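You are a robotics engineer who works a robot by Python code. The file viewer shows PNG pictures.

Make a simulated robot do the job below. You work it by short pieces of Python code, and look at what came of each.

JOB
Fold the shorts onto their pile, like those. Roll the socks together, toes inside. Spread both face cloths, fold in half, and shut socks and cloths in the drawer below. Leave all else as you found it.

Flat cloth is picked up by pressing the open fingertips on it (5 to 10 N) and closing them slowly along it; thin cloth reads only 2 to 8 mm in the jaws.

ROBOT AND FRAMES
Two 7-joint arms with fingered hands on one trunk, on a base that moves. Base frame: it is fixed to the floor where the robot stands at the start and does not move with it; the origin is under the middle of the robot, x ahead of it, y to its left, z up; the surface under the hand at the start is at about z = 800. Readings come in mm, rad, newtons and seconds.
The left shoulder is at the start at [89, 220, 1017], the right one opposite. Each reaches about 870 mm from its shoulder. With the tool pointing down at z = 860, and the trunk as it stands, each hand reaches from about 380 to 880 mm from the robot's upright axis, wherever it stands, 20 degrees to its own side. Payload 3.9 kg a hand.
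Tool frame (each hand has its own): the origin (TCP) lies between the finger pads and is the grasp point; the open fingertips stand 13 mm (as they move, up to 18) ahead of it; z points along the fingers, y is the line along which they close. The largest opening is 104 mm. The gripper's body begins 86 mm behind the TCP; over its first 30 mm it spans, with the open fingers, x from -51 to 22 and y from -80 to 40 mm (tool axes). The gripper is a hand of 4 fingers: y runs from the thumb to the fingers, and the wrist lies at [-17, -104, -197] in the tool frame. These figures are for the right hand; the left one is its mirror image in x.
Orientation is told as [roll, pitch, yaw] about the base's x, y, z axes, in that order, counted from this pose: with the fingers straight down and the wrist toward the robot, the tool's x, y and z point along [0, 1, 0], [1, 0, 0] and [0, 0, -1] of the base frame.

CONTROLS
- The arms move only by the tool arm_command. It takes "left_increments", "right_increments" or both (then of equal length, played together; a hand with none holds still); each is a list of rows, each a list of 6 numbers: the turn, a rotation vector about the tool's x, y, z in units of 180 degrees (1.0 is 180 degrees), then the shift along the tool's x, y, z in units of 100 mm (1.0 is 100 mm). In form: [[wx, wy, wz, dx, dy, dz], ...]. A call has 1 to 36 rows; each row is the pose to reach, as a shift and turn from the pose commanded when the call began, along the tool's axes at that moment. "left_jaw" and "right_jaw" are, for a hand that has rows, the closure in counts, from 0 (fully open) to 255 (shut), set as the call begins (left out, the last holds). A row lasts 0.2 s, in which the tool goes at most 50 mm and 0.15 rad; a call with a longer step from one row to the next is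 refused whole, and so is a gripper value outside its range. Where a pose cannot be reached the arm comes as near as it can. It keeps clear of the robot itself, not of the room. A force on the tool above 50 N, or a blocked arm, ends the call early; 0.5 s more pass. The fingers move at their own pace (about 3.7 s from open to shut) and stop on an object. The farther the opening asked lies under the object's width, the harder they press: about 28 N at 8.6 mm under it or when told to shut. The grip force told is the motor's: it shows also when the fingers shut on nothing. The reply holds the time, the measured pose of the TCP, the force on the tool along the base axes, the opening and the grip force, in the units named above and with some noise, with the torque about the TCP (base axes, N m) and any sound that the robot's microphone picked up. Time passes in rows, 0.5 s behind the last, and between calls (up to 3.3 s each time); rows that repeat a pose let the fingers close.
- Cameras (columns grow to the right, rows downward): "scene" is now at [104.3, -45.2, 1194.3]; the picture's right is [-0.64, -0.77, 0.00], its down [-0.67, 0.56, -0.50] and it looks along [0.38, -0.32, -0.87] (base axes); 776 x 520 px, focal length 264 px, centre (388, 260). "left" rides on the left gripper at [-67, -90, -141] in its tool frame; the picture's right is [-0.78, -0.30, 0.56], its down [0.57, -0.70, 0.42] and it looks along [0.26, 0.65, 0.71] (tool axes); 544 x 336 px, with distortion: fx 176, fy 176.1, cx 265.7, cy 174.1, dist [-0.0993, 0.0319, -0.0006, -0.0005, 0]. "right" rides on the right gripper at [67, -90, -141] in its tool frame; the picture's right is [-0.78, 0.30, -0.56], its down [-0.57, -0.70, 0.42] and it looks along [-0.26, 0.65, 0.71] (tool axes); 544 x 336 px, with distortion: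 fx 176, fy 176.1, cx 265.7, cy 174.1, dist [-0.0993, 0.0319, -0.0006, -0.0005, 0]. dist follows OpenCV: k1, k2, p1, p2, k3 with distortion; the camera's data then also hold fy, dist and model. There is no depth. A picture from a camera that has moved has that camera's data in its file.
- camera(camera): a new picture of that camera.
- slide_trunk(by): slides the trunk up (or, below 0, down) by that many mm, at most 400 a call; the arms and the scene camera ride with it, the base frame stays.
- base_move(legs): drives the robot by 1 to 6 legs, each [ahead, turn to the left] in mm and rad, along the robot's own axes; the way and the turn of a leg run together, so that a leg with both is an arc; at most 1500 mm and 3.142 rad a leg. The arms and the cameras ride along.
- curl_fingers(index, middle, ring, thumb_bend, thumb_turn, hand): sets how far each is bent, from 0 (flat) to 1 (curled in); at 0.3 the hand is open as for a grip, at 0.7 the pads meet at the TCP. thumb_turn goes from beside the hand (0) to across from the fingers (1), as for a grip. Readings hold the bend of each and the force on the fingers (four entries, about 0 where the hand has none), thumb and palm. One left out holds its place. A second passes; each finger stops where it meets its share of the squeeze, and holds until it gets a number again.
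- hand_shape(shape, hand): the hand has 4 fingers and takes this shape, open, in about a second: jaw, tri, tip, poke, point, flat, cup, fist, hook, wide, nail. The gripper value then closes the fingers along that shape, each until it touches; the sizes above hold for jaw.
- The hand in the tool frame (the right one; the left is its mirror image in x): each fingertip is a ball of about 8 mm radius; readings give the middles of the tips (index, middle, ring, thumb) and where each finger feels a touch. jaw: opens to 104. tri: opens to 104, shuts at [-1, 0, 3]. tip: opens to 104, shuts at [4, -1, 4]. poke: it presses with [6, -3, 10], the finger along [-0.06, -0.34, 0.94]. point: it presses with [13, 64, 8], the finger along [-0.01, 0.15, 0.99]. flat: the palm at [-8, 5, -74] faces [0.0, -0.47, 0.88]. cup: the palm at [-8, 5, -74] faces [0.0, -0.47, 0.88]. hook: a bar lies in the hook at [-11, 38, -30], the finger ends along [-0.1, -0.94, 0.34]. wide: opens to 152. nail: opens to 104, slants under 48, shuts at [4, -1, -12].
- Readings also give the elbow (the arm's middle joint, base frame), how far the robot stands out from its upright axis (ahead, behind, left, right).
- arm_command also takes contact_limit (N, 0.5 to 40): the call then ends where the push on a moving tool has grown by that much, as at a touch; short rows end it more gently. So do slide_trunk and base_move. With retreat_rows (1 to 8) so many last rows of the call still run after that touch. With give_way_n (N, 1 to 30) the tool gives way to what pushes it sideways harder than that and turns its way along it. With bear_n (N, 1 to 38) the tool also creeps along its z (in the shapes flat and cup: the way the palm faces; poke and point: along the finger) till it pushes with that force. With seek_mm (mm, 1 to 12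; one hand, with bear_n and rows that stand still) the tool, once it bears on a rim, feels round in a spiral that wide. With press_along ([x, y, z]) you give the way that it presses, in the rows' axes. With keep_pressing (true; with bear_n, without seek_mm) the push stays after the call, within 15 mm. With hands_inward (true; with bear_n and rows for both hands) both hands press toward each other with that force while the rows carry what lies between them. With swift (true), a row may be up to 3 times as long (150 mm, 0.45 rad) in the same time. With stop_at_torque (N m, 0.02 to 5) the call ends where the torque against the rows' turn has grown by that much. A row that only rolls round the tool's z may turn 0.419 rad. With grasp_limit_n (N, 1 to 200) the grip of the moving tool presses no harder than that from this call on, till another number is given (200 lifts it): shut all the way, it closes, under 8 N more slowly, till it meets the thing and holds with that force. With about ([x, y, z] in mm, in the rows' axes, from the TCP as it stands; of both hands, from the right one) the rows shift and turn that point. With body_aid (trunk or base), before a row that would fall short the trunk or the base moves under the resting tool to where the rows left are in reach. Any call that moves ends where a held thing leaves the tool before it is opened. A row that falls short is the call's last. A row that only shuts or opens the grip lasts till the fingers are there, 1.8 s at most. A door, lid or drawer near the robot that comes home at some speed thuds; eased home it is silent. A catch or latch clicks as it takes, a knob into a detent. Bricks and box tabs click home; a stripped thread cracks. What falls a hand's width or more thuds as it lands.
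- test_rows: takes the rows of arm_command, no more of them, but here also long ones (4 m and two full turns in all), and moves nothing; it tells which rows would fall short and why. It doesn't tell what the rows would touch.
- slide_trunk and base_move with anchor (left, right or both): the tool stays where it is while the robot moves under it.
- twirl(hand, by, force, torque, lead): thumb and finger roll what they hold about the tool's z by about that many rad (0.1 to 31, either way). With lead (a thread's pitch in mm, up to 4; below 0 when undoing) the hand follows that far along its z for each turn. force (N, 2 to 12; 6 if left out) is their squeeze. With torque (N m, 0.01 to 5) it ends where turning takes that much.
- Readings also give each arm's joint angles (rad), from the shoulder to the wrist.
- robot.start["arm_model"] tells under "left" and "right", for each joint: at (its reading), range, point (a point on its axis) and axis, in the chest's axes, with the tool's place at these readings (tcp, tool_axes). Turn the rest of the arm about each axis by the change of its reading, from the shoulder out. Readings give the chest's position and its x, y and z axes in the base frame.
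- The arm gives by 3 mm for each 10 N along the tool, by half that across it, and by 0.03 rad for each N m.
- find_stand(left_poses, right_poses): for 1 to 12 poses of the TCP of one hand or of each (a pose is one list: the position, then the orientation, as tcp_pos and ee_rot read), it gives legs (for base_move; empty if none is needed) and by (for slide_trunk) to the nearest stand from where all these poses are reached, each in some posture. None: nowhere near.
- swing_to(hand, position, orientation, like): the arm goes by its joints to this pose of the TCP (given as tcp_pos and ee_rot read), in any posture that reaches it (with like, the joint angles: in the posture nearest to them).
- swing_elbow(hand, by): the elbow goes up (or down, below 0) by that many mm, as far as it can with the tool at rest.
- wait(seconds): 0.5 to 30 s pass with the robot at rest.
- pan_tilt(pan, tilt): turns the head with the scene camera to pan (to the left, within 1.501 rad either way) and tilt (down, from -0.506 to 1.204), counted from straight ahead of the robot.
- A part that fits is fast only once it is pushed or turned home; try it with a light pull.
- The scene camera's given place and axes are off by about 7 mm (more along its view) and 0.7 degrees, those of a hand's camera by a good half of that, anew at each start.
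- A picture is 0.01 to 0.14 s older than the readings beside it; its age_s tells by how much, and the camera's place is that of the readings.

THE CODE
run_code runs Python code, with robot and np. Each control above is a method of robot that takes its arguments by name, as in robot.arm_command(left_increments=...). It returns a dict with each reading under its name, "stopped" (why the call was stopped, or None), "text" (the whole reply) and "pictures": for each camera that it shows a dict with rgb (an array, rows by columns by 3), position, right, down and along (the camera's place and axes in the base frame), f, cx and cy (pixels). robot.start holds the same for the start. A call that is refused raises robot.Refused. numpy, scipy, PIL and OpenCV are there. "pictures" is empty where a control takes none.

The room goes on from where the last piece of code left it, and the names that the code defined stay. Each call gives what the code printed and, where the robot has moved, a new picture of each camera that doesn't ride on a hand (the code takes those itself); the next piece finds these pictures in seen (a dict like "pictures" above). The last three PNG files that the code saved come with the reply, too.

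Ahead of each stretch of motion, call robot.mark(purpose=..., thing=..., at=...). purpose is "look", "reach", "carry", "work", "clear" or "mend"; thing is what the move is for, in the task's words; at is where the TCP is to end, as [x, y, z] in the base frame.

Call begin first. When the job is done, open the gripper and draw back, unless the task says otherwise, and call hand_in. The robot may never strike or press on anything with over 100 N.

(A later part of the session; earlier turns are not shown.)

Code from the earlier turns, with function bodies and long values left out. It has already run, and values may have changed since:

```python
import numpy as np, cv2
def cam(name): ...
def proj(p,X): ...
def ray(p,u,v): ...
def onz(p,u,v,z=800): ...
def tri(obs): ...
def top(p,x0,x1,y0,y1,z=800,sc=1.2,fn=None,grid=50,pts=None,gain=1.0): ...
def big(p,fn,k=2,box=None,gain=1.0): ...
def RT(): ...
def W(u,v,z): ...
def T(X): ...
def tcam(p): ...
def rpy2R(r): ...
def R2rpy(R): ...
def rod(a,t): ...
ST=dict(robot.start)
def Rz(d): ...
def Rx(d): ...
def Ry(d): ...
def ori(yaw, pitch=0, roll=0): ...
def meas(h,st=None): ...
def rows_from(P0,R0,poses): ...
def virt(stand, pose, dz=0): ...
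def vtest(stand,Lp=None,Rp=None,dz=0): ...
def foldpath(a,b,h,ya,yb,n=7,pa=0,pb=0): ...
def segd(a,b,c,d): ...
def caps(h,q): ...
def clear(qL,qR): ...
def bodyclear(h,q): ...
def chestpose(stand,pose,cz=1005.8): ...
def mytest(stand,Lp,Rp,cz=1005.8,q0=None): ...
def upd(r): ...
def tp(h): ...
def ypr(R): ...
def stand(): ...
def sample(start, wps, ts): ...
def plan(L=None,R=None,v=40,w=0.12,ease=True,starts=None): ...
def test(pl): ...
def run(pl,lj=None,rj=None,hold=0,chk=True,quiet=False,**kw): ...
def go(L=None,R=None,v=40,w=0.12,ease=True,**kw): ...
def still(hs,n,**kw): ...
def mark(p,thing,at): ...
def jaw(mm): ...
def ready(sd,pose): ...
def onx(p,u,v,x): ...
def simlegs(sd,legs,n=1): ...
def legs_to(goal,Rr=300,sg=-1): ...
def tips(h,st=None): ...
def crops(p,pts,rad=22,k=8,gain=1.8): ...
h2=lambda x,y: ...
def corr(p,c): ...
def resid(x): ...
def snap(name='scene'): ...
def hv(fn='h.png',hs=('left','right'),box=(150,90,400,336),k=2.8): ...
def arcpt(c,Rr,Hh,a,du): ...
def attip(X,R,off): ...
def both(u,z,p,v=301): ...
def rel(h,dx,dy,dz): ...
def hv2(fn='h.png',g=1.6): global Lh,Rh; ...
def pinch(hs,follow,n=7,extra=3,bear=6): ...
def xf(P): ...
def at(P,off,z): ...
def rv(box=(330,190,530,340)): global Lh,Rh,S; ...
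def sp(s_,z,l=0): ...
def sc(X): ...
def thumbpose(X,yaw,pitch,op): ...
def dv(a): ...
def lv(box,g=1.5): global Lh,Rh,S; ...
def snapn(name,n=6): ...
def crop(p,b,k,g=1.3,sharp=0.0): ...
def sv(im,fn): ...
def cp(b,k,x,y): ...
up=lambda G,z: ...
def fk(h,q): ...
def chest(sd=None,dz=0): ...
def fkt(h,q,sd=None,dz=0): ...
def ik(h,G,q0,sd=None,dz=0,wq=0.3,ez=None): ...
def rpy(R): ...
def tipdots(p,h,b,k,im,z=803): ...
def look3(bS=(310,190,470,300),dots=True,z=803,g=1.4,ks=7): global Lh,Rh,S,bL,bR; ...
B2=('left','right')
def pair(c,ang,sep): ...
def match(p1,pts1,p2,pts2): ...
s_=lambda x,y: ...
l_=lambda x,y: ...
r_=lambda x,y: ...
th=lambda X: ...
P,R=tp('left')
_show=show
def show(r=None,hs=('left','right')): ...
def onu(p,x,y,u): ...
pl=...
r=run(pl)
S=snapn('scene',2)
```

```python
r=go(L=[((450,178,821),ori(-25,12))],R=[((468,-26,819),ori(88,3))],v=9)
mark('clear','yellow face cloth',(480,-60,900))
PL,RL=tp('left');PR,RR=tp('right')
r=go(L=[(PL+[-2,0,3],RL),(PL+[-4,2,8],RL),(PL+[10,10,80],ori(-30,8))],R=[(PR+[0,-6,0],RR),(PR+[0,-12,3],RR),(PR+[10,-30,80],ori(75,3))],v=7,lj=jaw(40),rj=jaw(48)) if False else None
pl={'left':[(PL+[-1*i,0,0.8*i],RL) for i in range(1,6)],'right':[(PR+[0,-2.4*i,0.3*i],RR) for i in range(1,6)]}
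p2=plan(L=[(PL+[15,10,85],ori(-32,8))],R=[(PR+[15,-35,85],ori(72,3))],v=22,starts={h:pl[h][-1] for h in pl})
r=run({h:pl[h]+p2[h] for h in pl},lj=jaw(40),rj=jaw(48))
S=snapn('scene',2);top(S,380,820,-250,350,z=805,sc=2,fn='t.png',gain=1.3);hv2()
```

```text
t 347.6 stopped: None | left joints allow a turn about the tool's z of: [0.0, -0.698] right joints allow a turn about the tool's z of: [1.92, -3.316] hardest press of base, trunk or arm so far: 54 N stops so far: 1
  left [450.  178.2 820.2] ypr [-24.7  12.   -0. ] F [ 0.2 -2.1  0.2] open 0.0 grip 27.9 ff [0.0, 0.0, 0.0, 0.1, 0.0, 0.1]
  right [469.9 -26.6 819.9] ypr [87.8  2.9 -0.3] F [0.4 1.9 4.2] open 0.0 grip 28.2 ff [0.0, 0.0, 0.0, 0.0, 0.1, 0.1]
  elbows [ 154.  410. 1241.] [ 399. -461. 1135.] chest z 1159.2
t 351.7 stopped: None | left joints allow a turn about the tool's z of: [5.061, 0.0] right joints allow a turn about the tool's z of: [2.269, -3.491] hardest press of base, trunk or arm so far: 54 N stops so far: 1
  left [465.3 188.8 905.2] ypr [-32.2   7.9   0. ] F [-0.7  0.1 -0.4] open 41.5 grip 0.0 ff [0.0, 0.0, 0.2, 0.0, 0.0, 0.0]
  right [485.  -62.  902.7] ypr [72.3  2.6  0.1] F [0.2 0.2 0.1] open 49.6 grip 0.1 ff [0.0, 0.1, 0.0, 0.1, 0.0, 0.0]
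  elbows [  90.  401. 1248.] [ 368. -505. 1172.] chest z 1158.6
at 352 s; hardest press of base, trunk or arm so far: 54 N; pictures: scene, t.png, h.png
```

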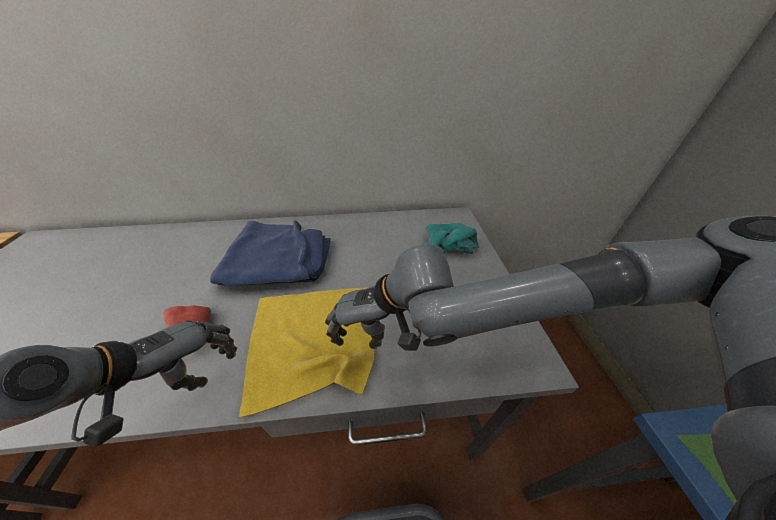

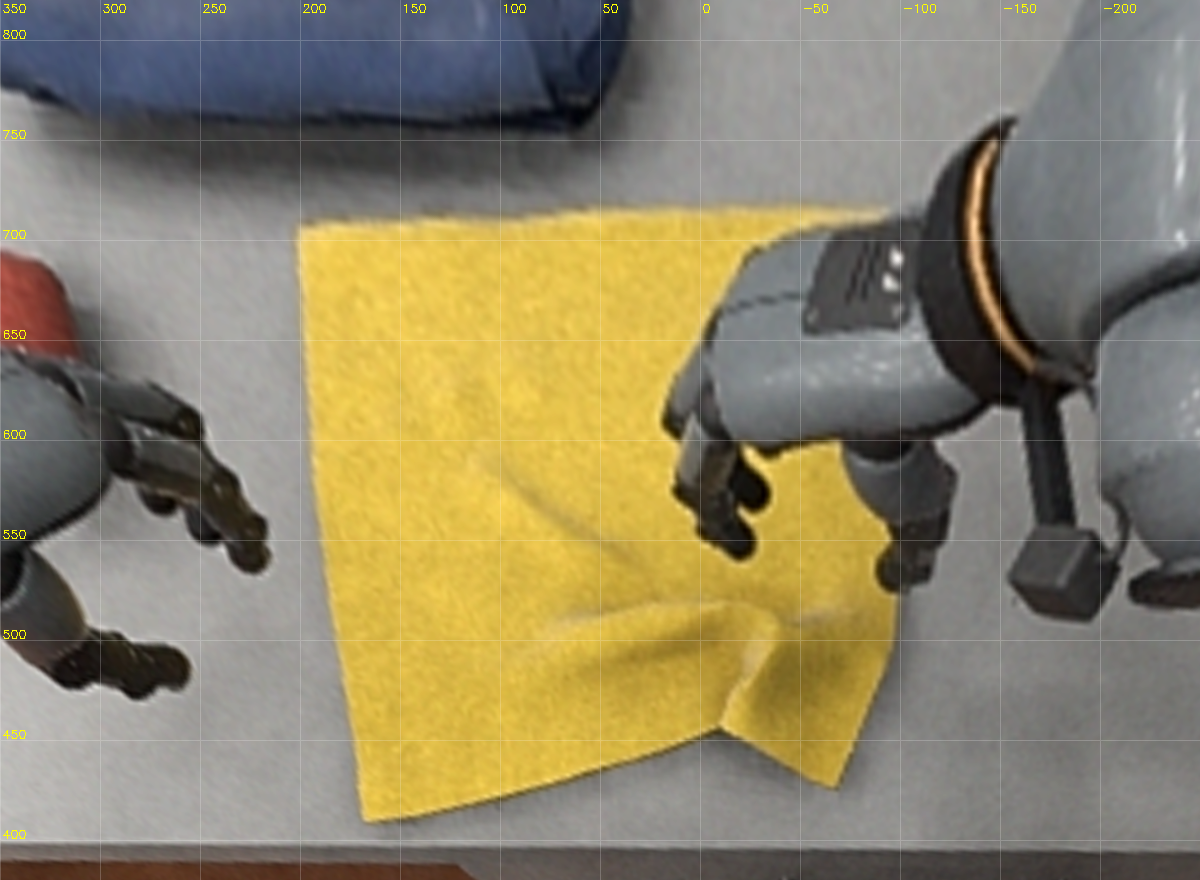

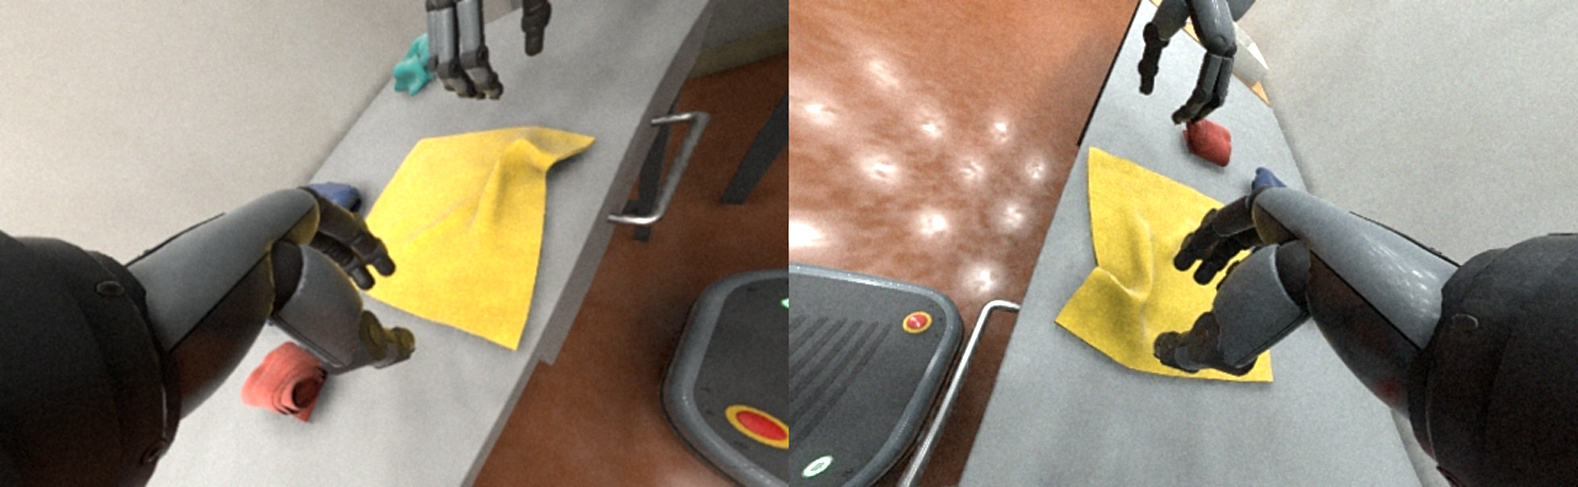

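```python
print(ST['left_joint angles'],ST['right_joint angles'])
GL=attip((438,150,815),ori(-68,-10),[0,29.5,3.5]);GR=attip((452,-60,815),ori(80,-10),[0,33,3.5])
mark('work','spread the yellow face cloth',GR[0])
pl=plan(L=[up(GL,30),GL],R=[up(GR,30),GR],v=20)
print(test({'left':pl['left']+[(GL[0]+[0,25,-4],GL[1])],'right':pl['right']+[(GR[0]+[-5,-37,-4],GR[1])]}))
r=run(pl)
r=still(B2,2,bear_n=4)
PL,RL=tp('left');PR,RR=tp('right')
r=go(L=[(PL+[0,25,0],RL)],R=[(PR+[-5,-38,0],RR)],v=7,bear_n=4)
S=snapn('scene',2);top(S,380,820,-250,350,z=805,sc=2,fn='t.png',gain=1.3);hv2()
```

```text
[1.536, 2.185, -2.154, 2.306, -1.115, 0.255, 2.438] [1.297, 1.098, -1.51, 2.353, 1.056, -0.656, 0.452]
every row is in reach
t 353.9 stopped: None | left joints allow a turn about the tool's z of: [5.411, -0.175] right joints allow a turn about the tool's z of: [2.269, -3.491] hardest press of base, trunk or arm so far: 54 N stops so far: 1
  left [427.2 176.2 823.2] ypr [-67.7  -9.9   0. ] F [0.1 0.5 0.4] open 41.5 grip 0.0 ff [0.1, 0.0, 0.0, 0.1, 0.0, 0.0]
  right [445.8 -91.1 824.1] ypr [79.8 -9.8 -0.1] F [ 0.2 -0.3 -0.1] open 49.6 grip 0.1 ff [0.0, 0.0, 0.0, 0.1, 0.0, 0.0]
  elbows [ 196.  407. 1243.] [ 382. -487. 1153.] chest z 1159.2
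t 354.8 stopped: None | left joints allow a turn about the tool's z of: [5.411, -0.175] right joints allow a turn about the tool's z of: [2.269, -3.491] hardest press of base, trunk or arm so far: 54 N stops so far: 1
  left [427.  176.2 821.4] ypr [-67.7  -9.8   0.1] F [-0.1  0.6  1. ] open 41.2 grip 0.0 ff [0.0, 0.0, 0.1, 0.0, 0.1, 0.0]
  right [445.4 -91.4 821.5] ypr [79.8 -9.8 -0.1] F [ 0.2 -0.7  0.5] open 49.6 grip 0.1 ff [0.1, 0.0, 0.0, 0.0, 0.0, 0.0]
  elbows [ 197.  407. 1242.] [ 382. -487. 1151.] chest z 1159.3
t 356.7 stopped: None | left joints allow a turn about the tool's z of: [5.411, -0.349] right joints allow a turn about the tool's z of: [2.269, -3.491] hardest press of base, trunk or arm so far: 54 N stops so far: 1
  left [426.7 200.3 821. ] ypr [-67.7  -9.7   0.1] F [ 0.5 -1.6  2.1] open 41.8 grip 0.0 ff [0.0, 0.0, 0.1, 0.1, 0.0, 0.0]
  right [ 439.6 -130.   820. ] ypr [79.8 -9.6 -0.1] F [0.3 0.7 1.4] open 49.3 grip 0.0 ff [0.0, 0.0, 0.0, 0.0, 0.1, 0.0]
  elbows [ 183.  409. 1243.] [ 356. -517. 1161.] chest z 1159.2
at 357 s; hardest press of base, trunk or arm so far: 54 N; pictures: scene, t.png, h.png
```

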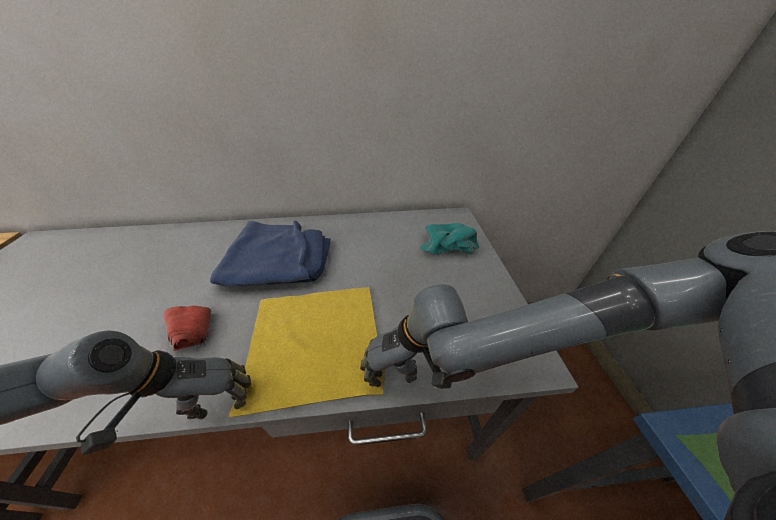

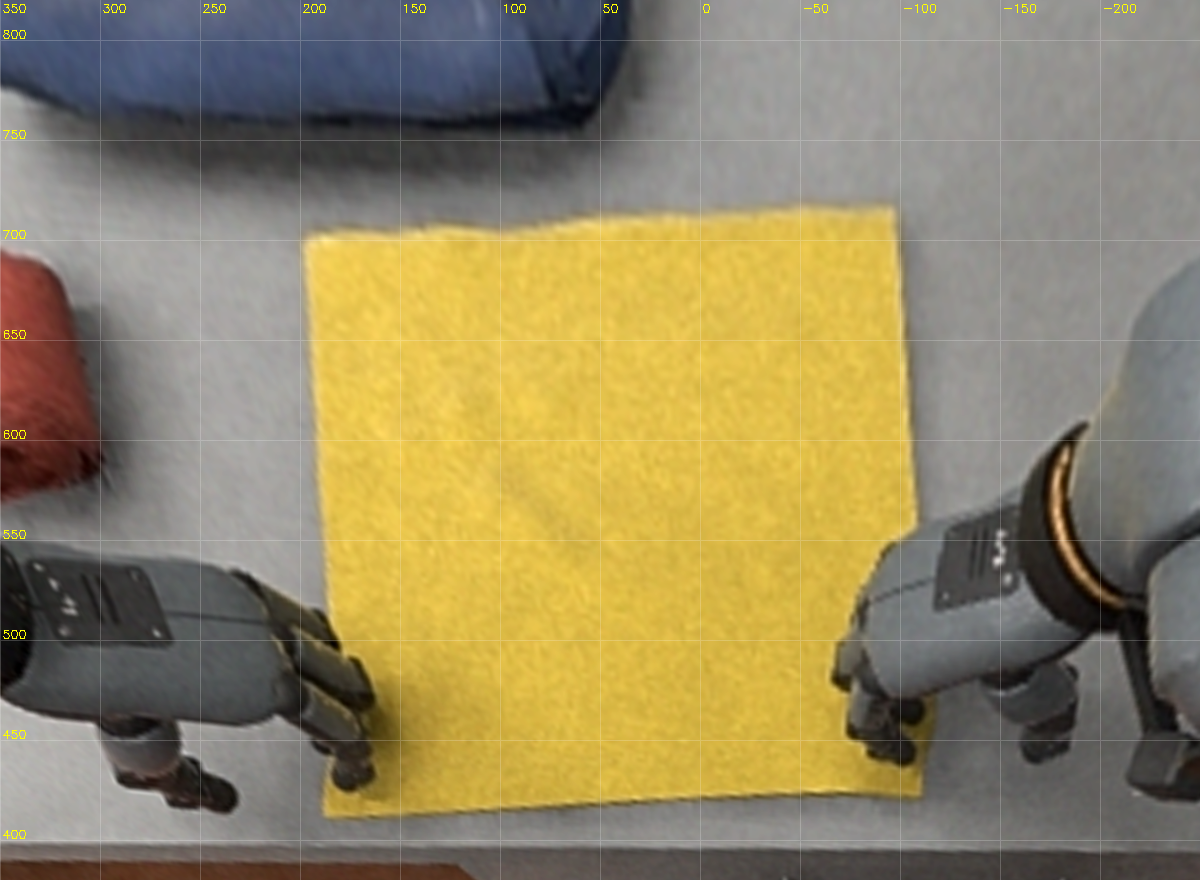

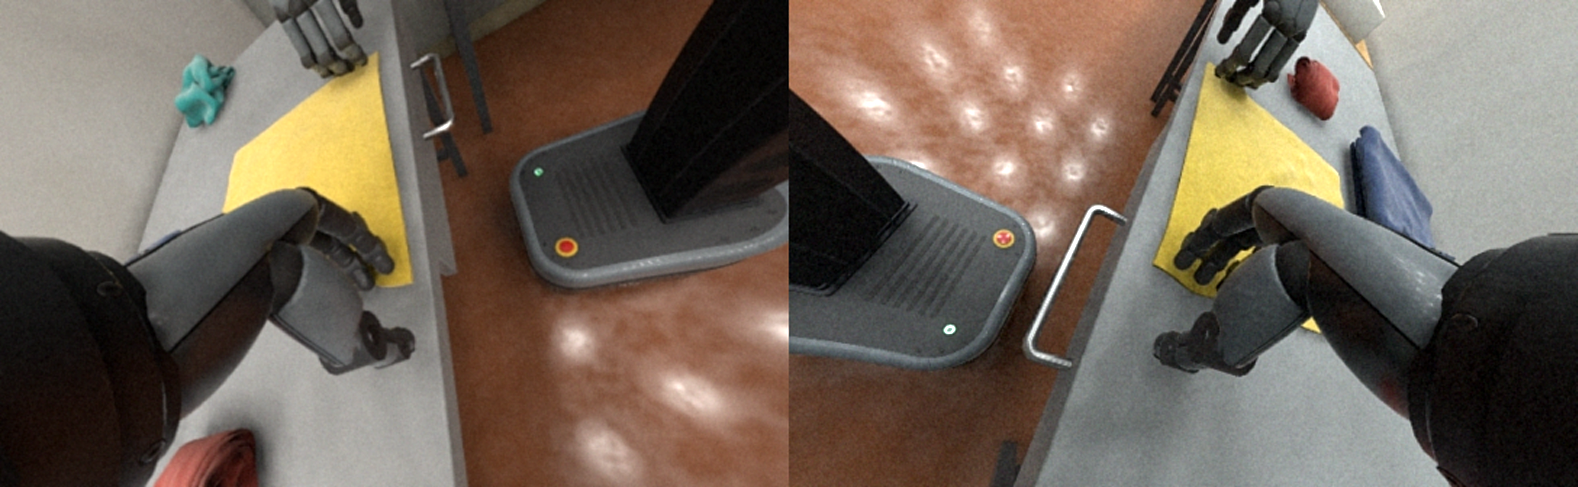

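```python
S_c=snapn('scene',5);Lh_c=snapn('left',4);Rh_c=snapn('right',4)
b1=(335,400,445,455);b2=(270,25,330,110);b3=(150,125,250,265)
a=crop(S_c,b1,8,1.8,0.5);b=crop(Lh_c,b2,8,1.5,0.5);c=crop(Rh_c,b3,6,1.5,0.5)
sv(a,'s0.png');im=np.zeros((840,1080,3),np.uint8);im[:680,:480]=b;im[:,480:]=c;sv(im,'h.png')
sv(np.hstack([crop(S_c,(410,210,490,266),9,1.6,0.6),crop(Lh_c,(110,32,175,95),8,1.4,0.6)]),'t.png')
```

```text
at 357 s; hardest press of base, trunk or arm so far: 54 N; pictures: s0.png, h.png, t.png
```

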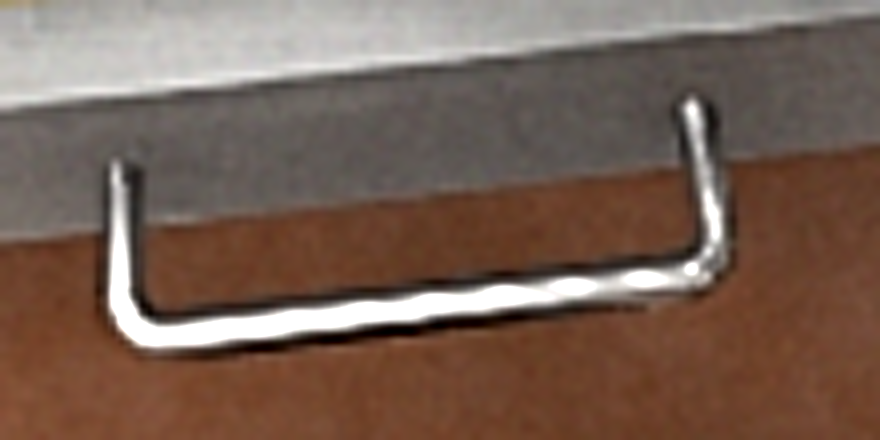

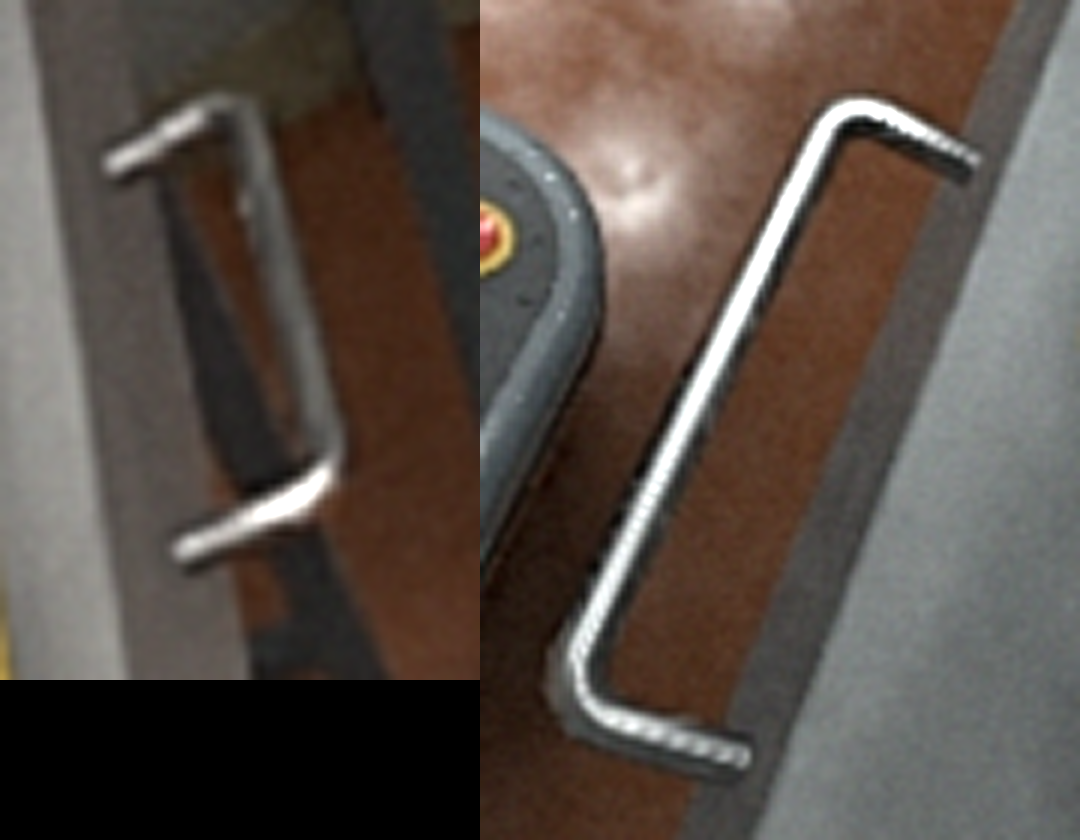

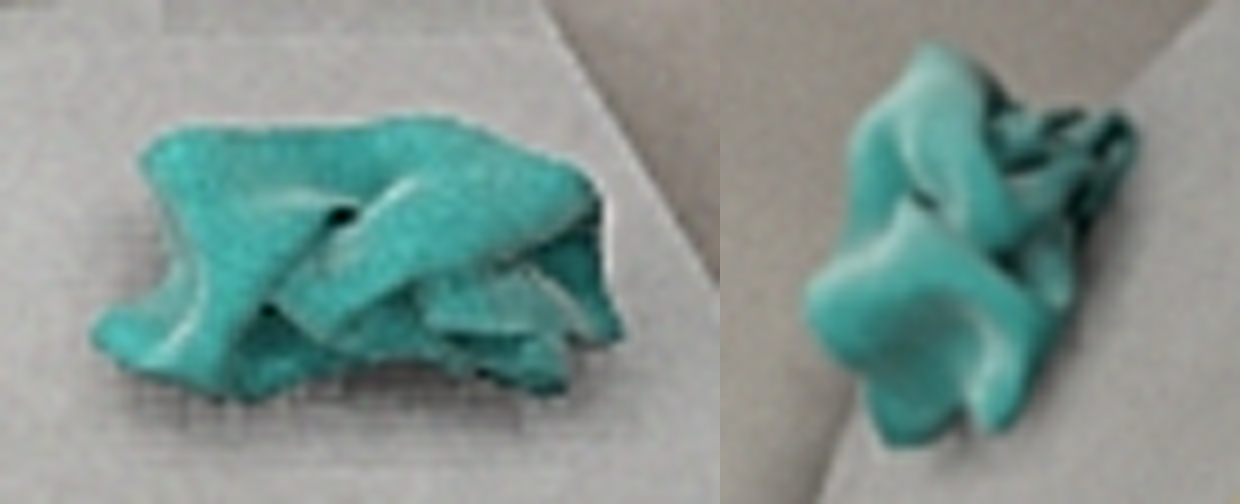

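```python
s_=lambda x,y:(S_c,*cp(b1,8,x,y));l_=lambda x,y:(Lh_c,*cp(b2,8,x,y));r_=lambda x,y:(Rh_c,*cp(b3,6,x-480,y))
HB={}
HB['Lbase']=tri([s_(122,163),l_(178,557),r_(974,170)]);HB['Rbase']=tri([s_(695,102),l_(106,170),r_(748,765)])
HB['Lc']=tri([s_(122,342),l_(330,485),r_(840,102)]);HB['Rc']=tri([s_(722,278),l_(240,95),r_(556,710)])
for k,v in HB.items(): print(k,v)
sv(np.hstack([crop(Lh_c,(280,0,544,230),3,2.2),crop(Rh_c,(0,40,200,270),3,2.2)]),'h.png')
print(Lh_c['position'],Rh_c['position'],stand())
```

```text
Lbase (array([405.6, -34.6, 718.2]), [2.1904887000146367, 3.8585579885027546, 5.836586820500142])
Rbase (array([ 406.2, -192.2,  718.8]), [2.344070460424658, 4.096504979803569, 4.166580488722821])
Lc (array([365.6, -35.4, 718.7]), [0.26829180916881107, 4.866391721246548, 5.129204611442892])
Rc (array([ 364.9, -192. ,  718.5]), [1.8403431803192776, 3.511706381679455, 2.4198658813234366])
[341.6 233.5 972.7] [ 358.8 -183.4  968.6] (np.float64(69.13005483703213), np.float64(-86.32337758816513), -0.2423384605776751)
at 357 s; hardest press of base, trunk or arm so far: 54 N; pictures: h.png
```

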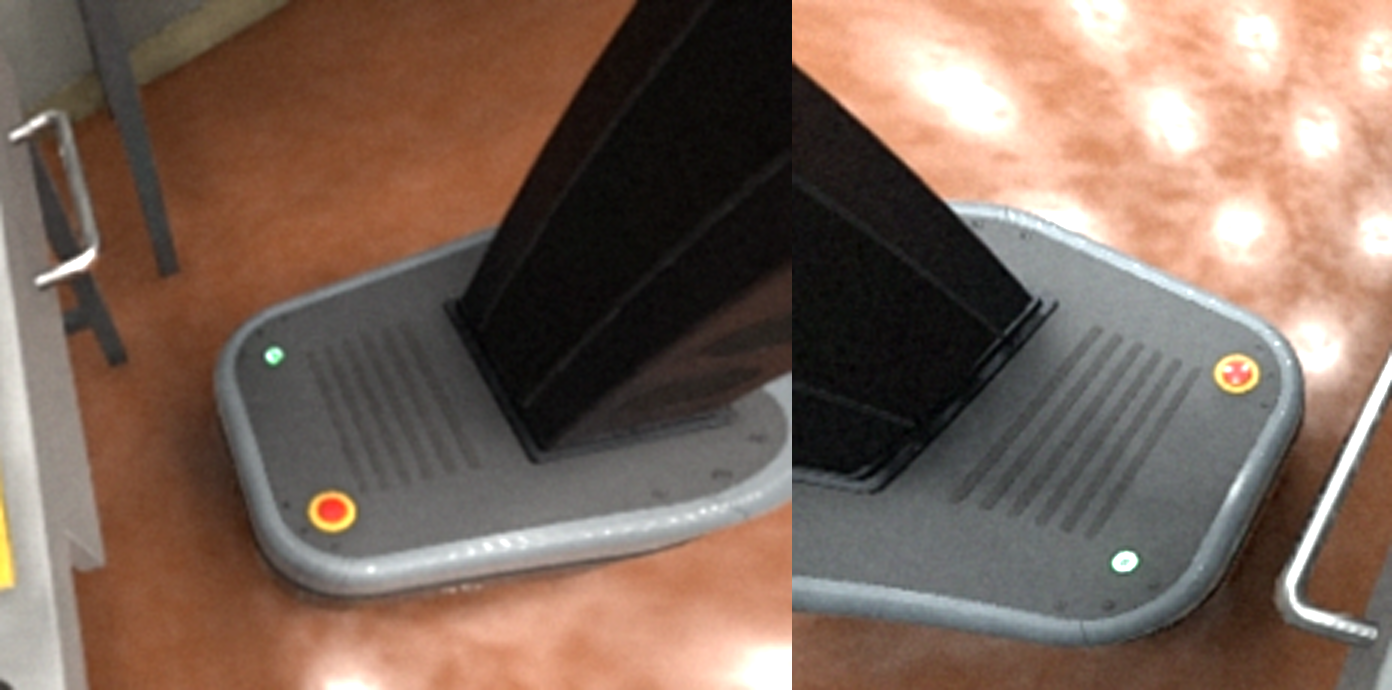

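```python
print('column',tri([(Lh_c,*cp((280,0),3,537,462)),(Rh_c,*cp((0,40),3,1057-792,303))]))
mark('reach','green face cloth',(790,-460,920))
sd=stand();sd2=simlegs(sd,[[160,-0.31]])[-1];print(sd2)
def back(G,sd2):
    sd=stand();Rd=Rz(sd[2]-sd2[2]);return (Rd@(np.array(G[0],float)-[sd2[0],sd2[1],0])+[sd[0],sd[1],0],Rd@G[1])
VL=back(((800,-230,935),ori(-55,5)),sd2);VR=back(((785,-465,920),ori(8,8)),sd2);print(VL[0],VR[0])
PL,RL=tp('left');PR,RR=tp('right')
pl=plan(L=[(PL+[5,0,35],RL),((520,120,915),ori(-52)),VL],R=[(PR+[5,-3,35],RR),((530,-190,905),ori(55)),VR],v=38)
print(test(pl)[:300])
r=run(pl,lj=jaw(36),rj=jaw(40))
r=upd(robot.base_move(legs=[[160,-0.31]]));show(r);print(stand(),ST['left_joint angles'],ST['right_joint angles'])
S=snapn('scene',5);Lh=snapn('left',5);Rh=snapn('right',5)
sv(np.hstack([crop(Lh,(0,0,544,336),1.45,1.5),crop(Rh,(0,0,544,336),1.45,1.5)]),'h.png')
```

```text
column (array([ 18. ,  17.4, 265.4]), [3.7573038704756607, 3.7573038704756123])
[ 226.5 -111.6  -18. ]
[651.4 -24.1 935. ] [ 708.8 -252.5  920. ]
every row is in reach
t 359.6 stopped: None | left joints allow a turn about the tool's z of: [6.109, 0.0] right joints allow a turn about the tool's z of: [2.618, -0.175] hardest press of base, trunk or arm so far: 54 N stops so far: 1
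  left [652.  -24.2 933.1] ypr [-37.6   4.6   0. ] F [ 0.  -0.1  0.3] open 35.7 grip 0.2 ff [0.0, 0.0, 0.1, 0.0, 0.0, 0.0]
  right [ 710.3 -252.3  918.4] ypr [26.   7.7  0. ] F [-0.1  0.1  0.6] open 38.9 grip 0.1 ff [0.0, 0.0, 0.0, 0.0, 0.0, 0.0]
  elbows [ 372.  250. 1332.] [ 332. -538. 1179.] chest z 1159.8
t 361.7 stopped: None | hardest press of base, trunk or arm so far: 54 N stops so far: 1
  left [ 798.9 -225.7  933.5] ypr [-54.9   4.7   0. ] F [-0.2  0.2 -0.1] open 35.7 grip 0.2 ff [0.1, 0.1, 0.0, 0.0, 0.1, 0.0]
  right [ 787.1 -460.9  919.1] ypr [8.2 7.7 0. ] F [0.3 0.1 0.8] open 38.9 grip 0.0 ff [0.0, 0.0, 0.0, 0.1, 0.0, 0.0]
  elbows [ 613.  120. 1333.] [ 342. -621. 1179.] chest z 1159.6
(np.float64(217.9227962991192), np.float64(-115.22632014072391), -17.602959653041623) [2.093, 0.97, -2.438, 1.756, -0.752, 0.093, 2.95] [1.222, 1.258, -1.447, 1.915, 0.915, -0.604, 0.853]
at 362 s; hardest press of base, trunk or arm so far: 54 N; pictures: scene, h.png
```

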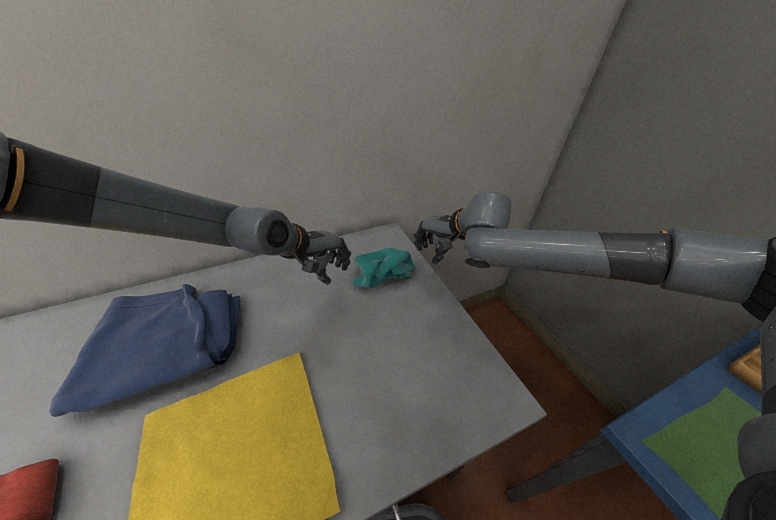

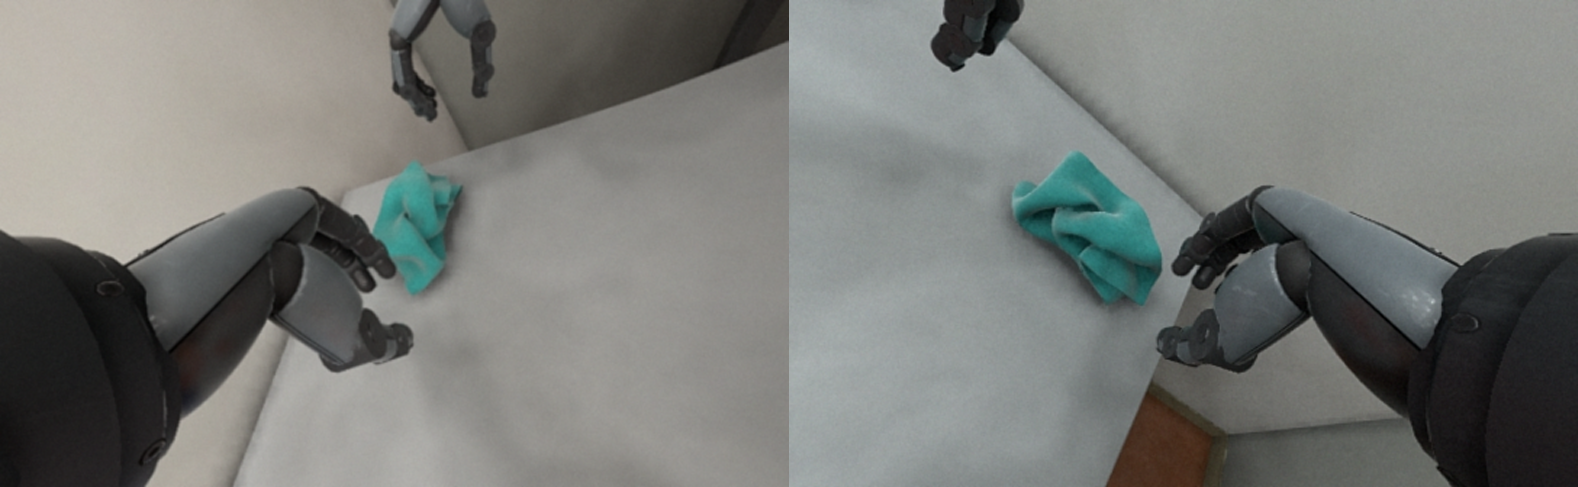

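```python
S=snapn('scene',8);Lh=snapn('left',8);Rh=snapn('right',8)
bS=(345,238,425,296);bL=(245,100,330,212);bR=(145,95,268,220)
sv(crop(S,bS,13,1.9,0.8),'s0.png');sv(crop(Lh,bL,9,1.6,0.8),'l.png');sv(crop(Rh,bR,8,1.7,0.8),'r.png')
```

```text
at 362 s; hardest press of base, trunk or arm so far: 54 N; pictures: s0.png, l.png, r.png
```

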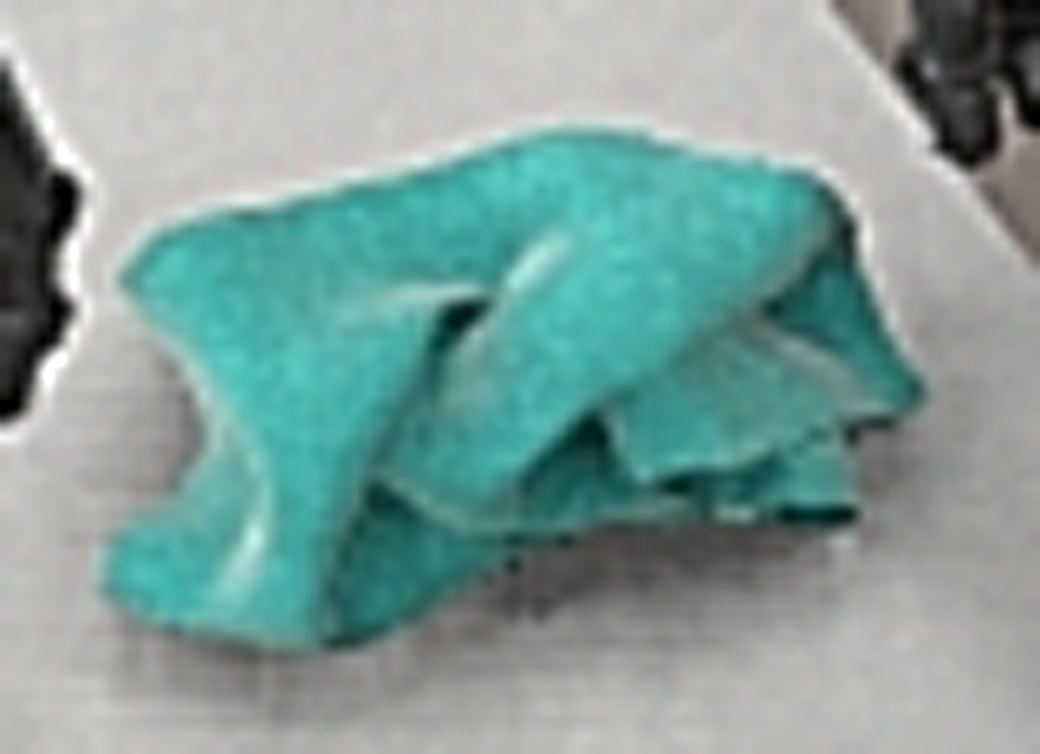

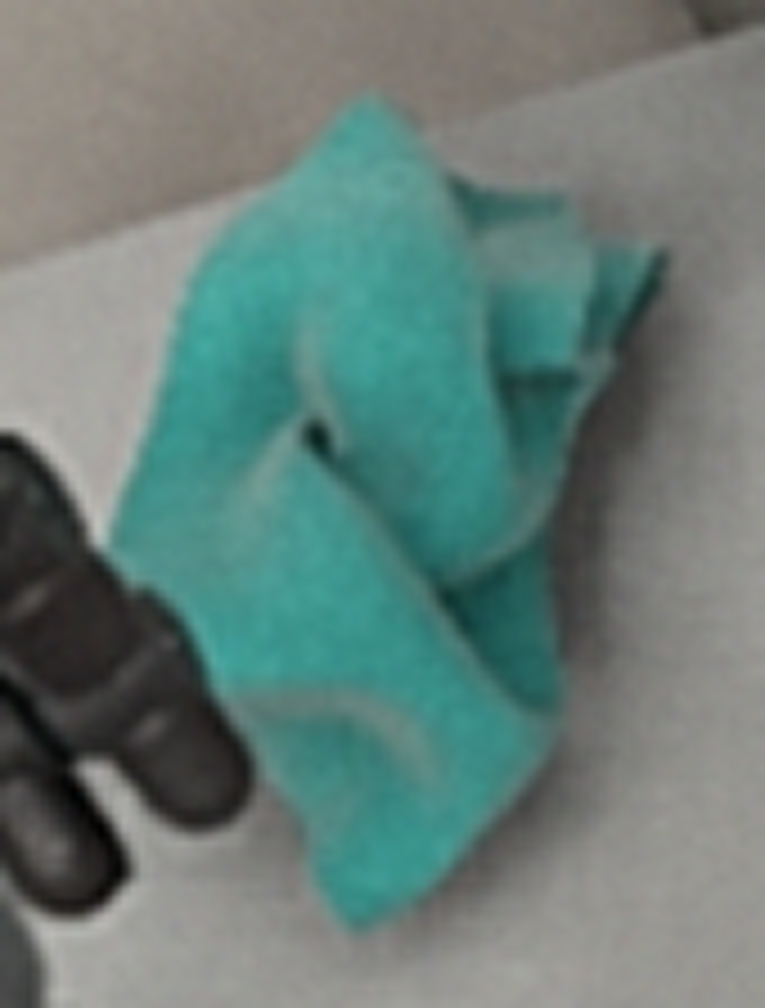

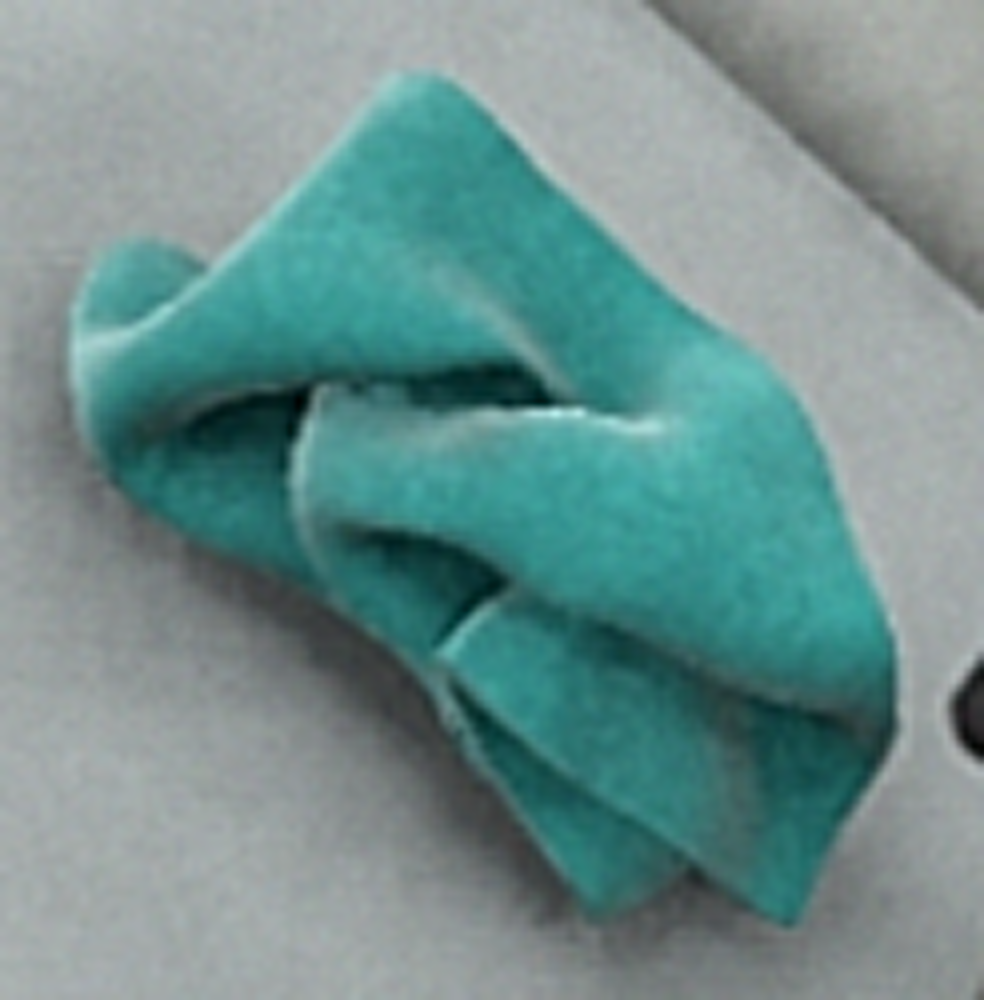

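```python
s_=lambda x,y:(S,*cp(bS,13,x,y));l_=lambda x,y:(Lh,*cp(bL,9,x,y));r_=lambda x,y:(Rh,*cp(bR,8,x,y))
for n,o in dict(P1=[s_(640,478),l_(578,372),r_(440,655)],P1in=[s_(605,408),l_(495,372),r_(505,590)],P2=[s_(922,402),l_(568,195),r_(790,925)],P3=[s_(855,512),l_(665,248),r_(600,918)],
   mid=[s_(835,425),l_(592,255),r_(700,850)],top=[s_(825,185),l_(372,92),r_(895,680)],fold=[s_(480,530),l_(520,540),r_(305,520)],left=[s_(105,570),l_(360,930),r_(130,245)],nl=[s_(320,648),l_(560,720),r_(85,430)],e=[s_(720,512),l_(612,362),r_(470,745)],fl=[s_(120,280),r_(420,72)]).items():
    X,e=tri(o);print(n,X,np.round(e,1))
ims=[top(p,780,1020,-520,-250,z=825,sc=1.9,gain=1.6) for p in (Lh,S,Rh)];sv(np.hstack(ims),'t.png')
```

```text
P1 [ 814.7 -380.9  848.1] [2.2 1.7 0.5]
P1in [ 830.7 -380.6  853.3] [3.2 2.  1.3]
P2 [ 840.6 -463.   818.3] [1.2 0.5 0.9]
P3 [ 810.1 -430.5  824.8] [0.5 0.2 0.4]
mid [ 832.2 -437.1  825.7] [2.4 4.4 2.1]
top [ 854.4 -442.2  878. ] [1.9 1.8 3.5]
fold [ 824.2 -347.8  839.4] [0.5 0.4 0.5]
left [ 861.  -276.5  818.2] [2.9 3.6 1.2]
nl [ 814.5 -310.3  830.8] [2.4 1.8 0.8]
e [ 814.  -395.7  833.7] [4.  2.2 2.1]
fl [ 902.9 -296.   865.7] [0.7 0.7]
at 362 s; hardest press of base, trunk or arm so far: 54 N; pictures: t.png
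```

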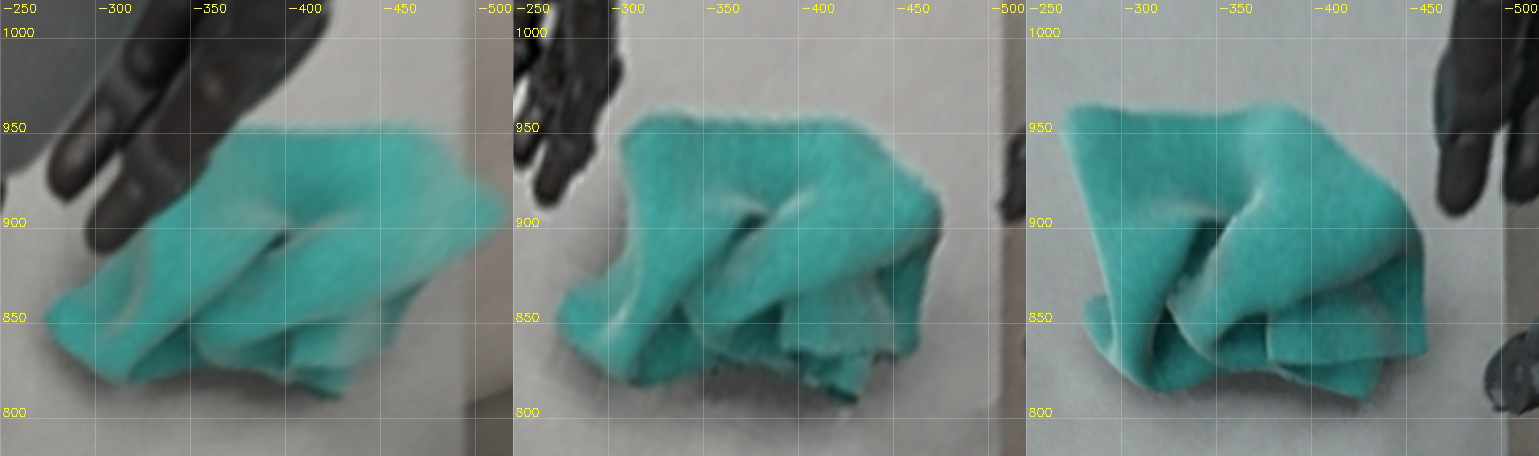

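```python
GR=(np.array([856,-424,866.]),ori(8,8))
mark('reach','green face cloth',GR[0])
r=go(R=[up(GR,32),GR],v=16,rj=jaw(50))
look3(bS=(330,215,450,305),dots=False,g=1.6,ks=9);print(tips('right'))
```

```text
t 363.8 stopped: None | right joints allow a turn about the tool's z of: [1.745, -0.175] hardest press of base, trunk or arm so far: 54 N stops so far: 1
  right [ 856.3 -424.6  865. ] ypr [ 8.2  7.7 -0.1] F [0.  0.  0.9] open 49.3 grip 0.1 ff [0.1, 0.0, 0.0, 0.0, 0.0, 0.0]
  elbows [ 614.  120. 1333.] [ 411. -581. 1131.] chest z 1159.8
[[ 887.5 -409.9  865.4]
 [ 891.4 -430.7  865.5]
 [ 892.8 -451.1  869.3]
 [ 823.5 -429.1  857.3]]
at 364 s; hardest press of base, trunk or arm so far: 54 N; pictures: scene, h.png, s0.png
```

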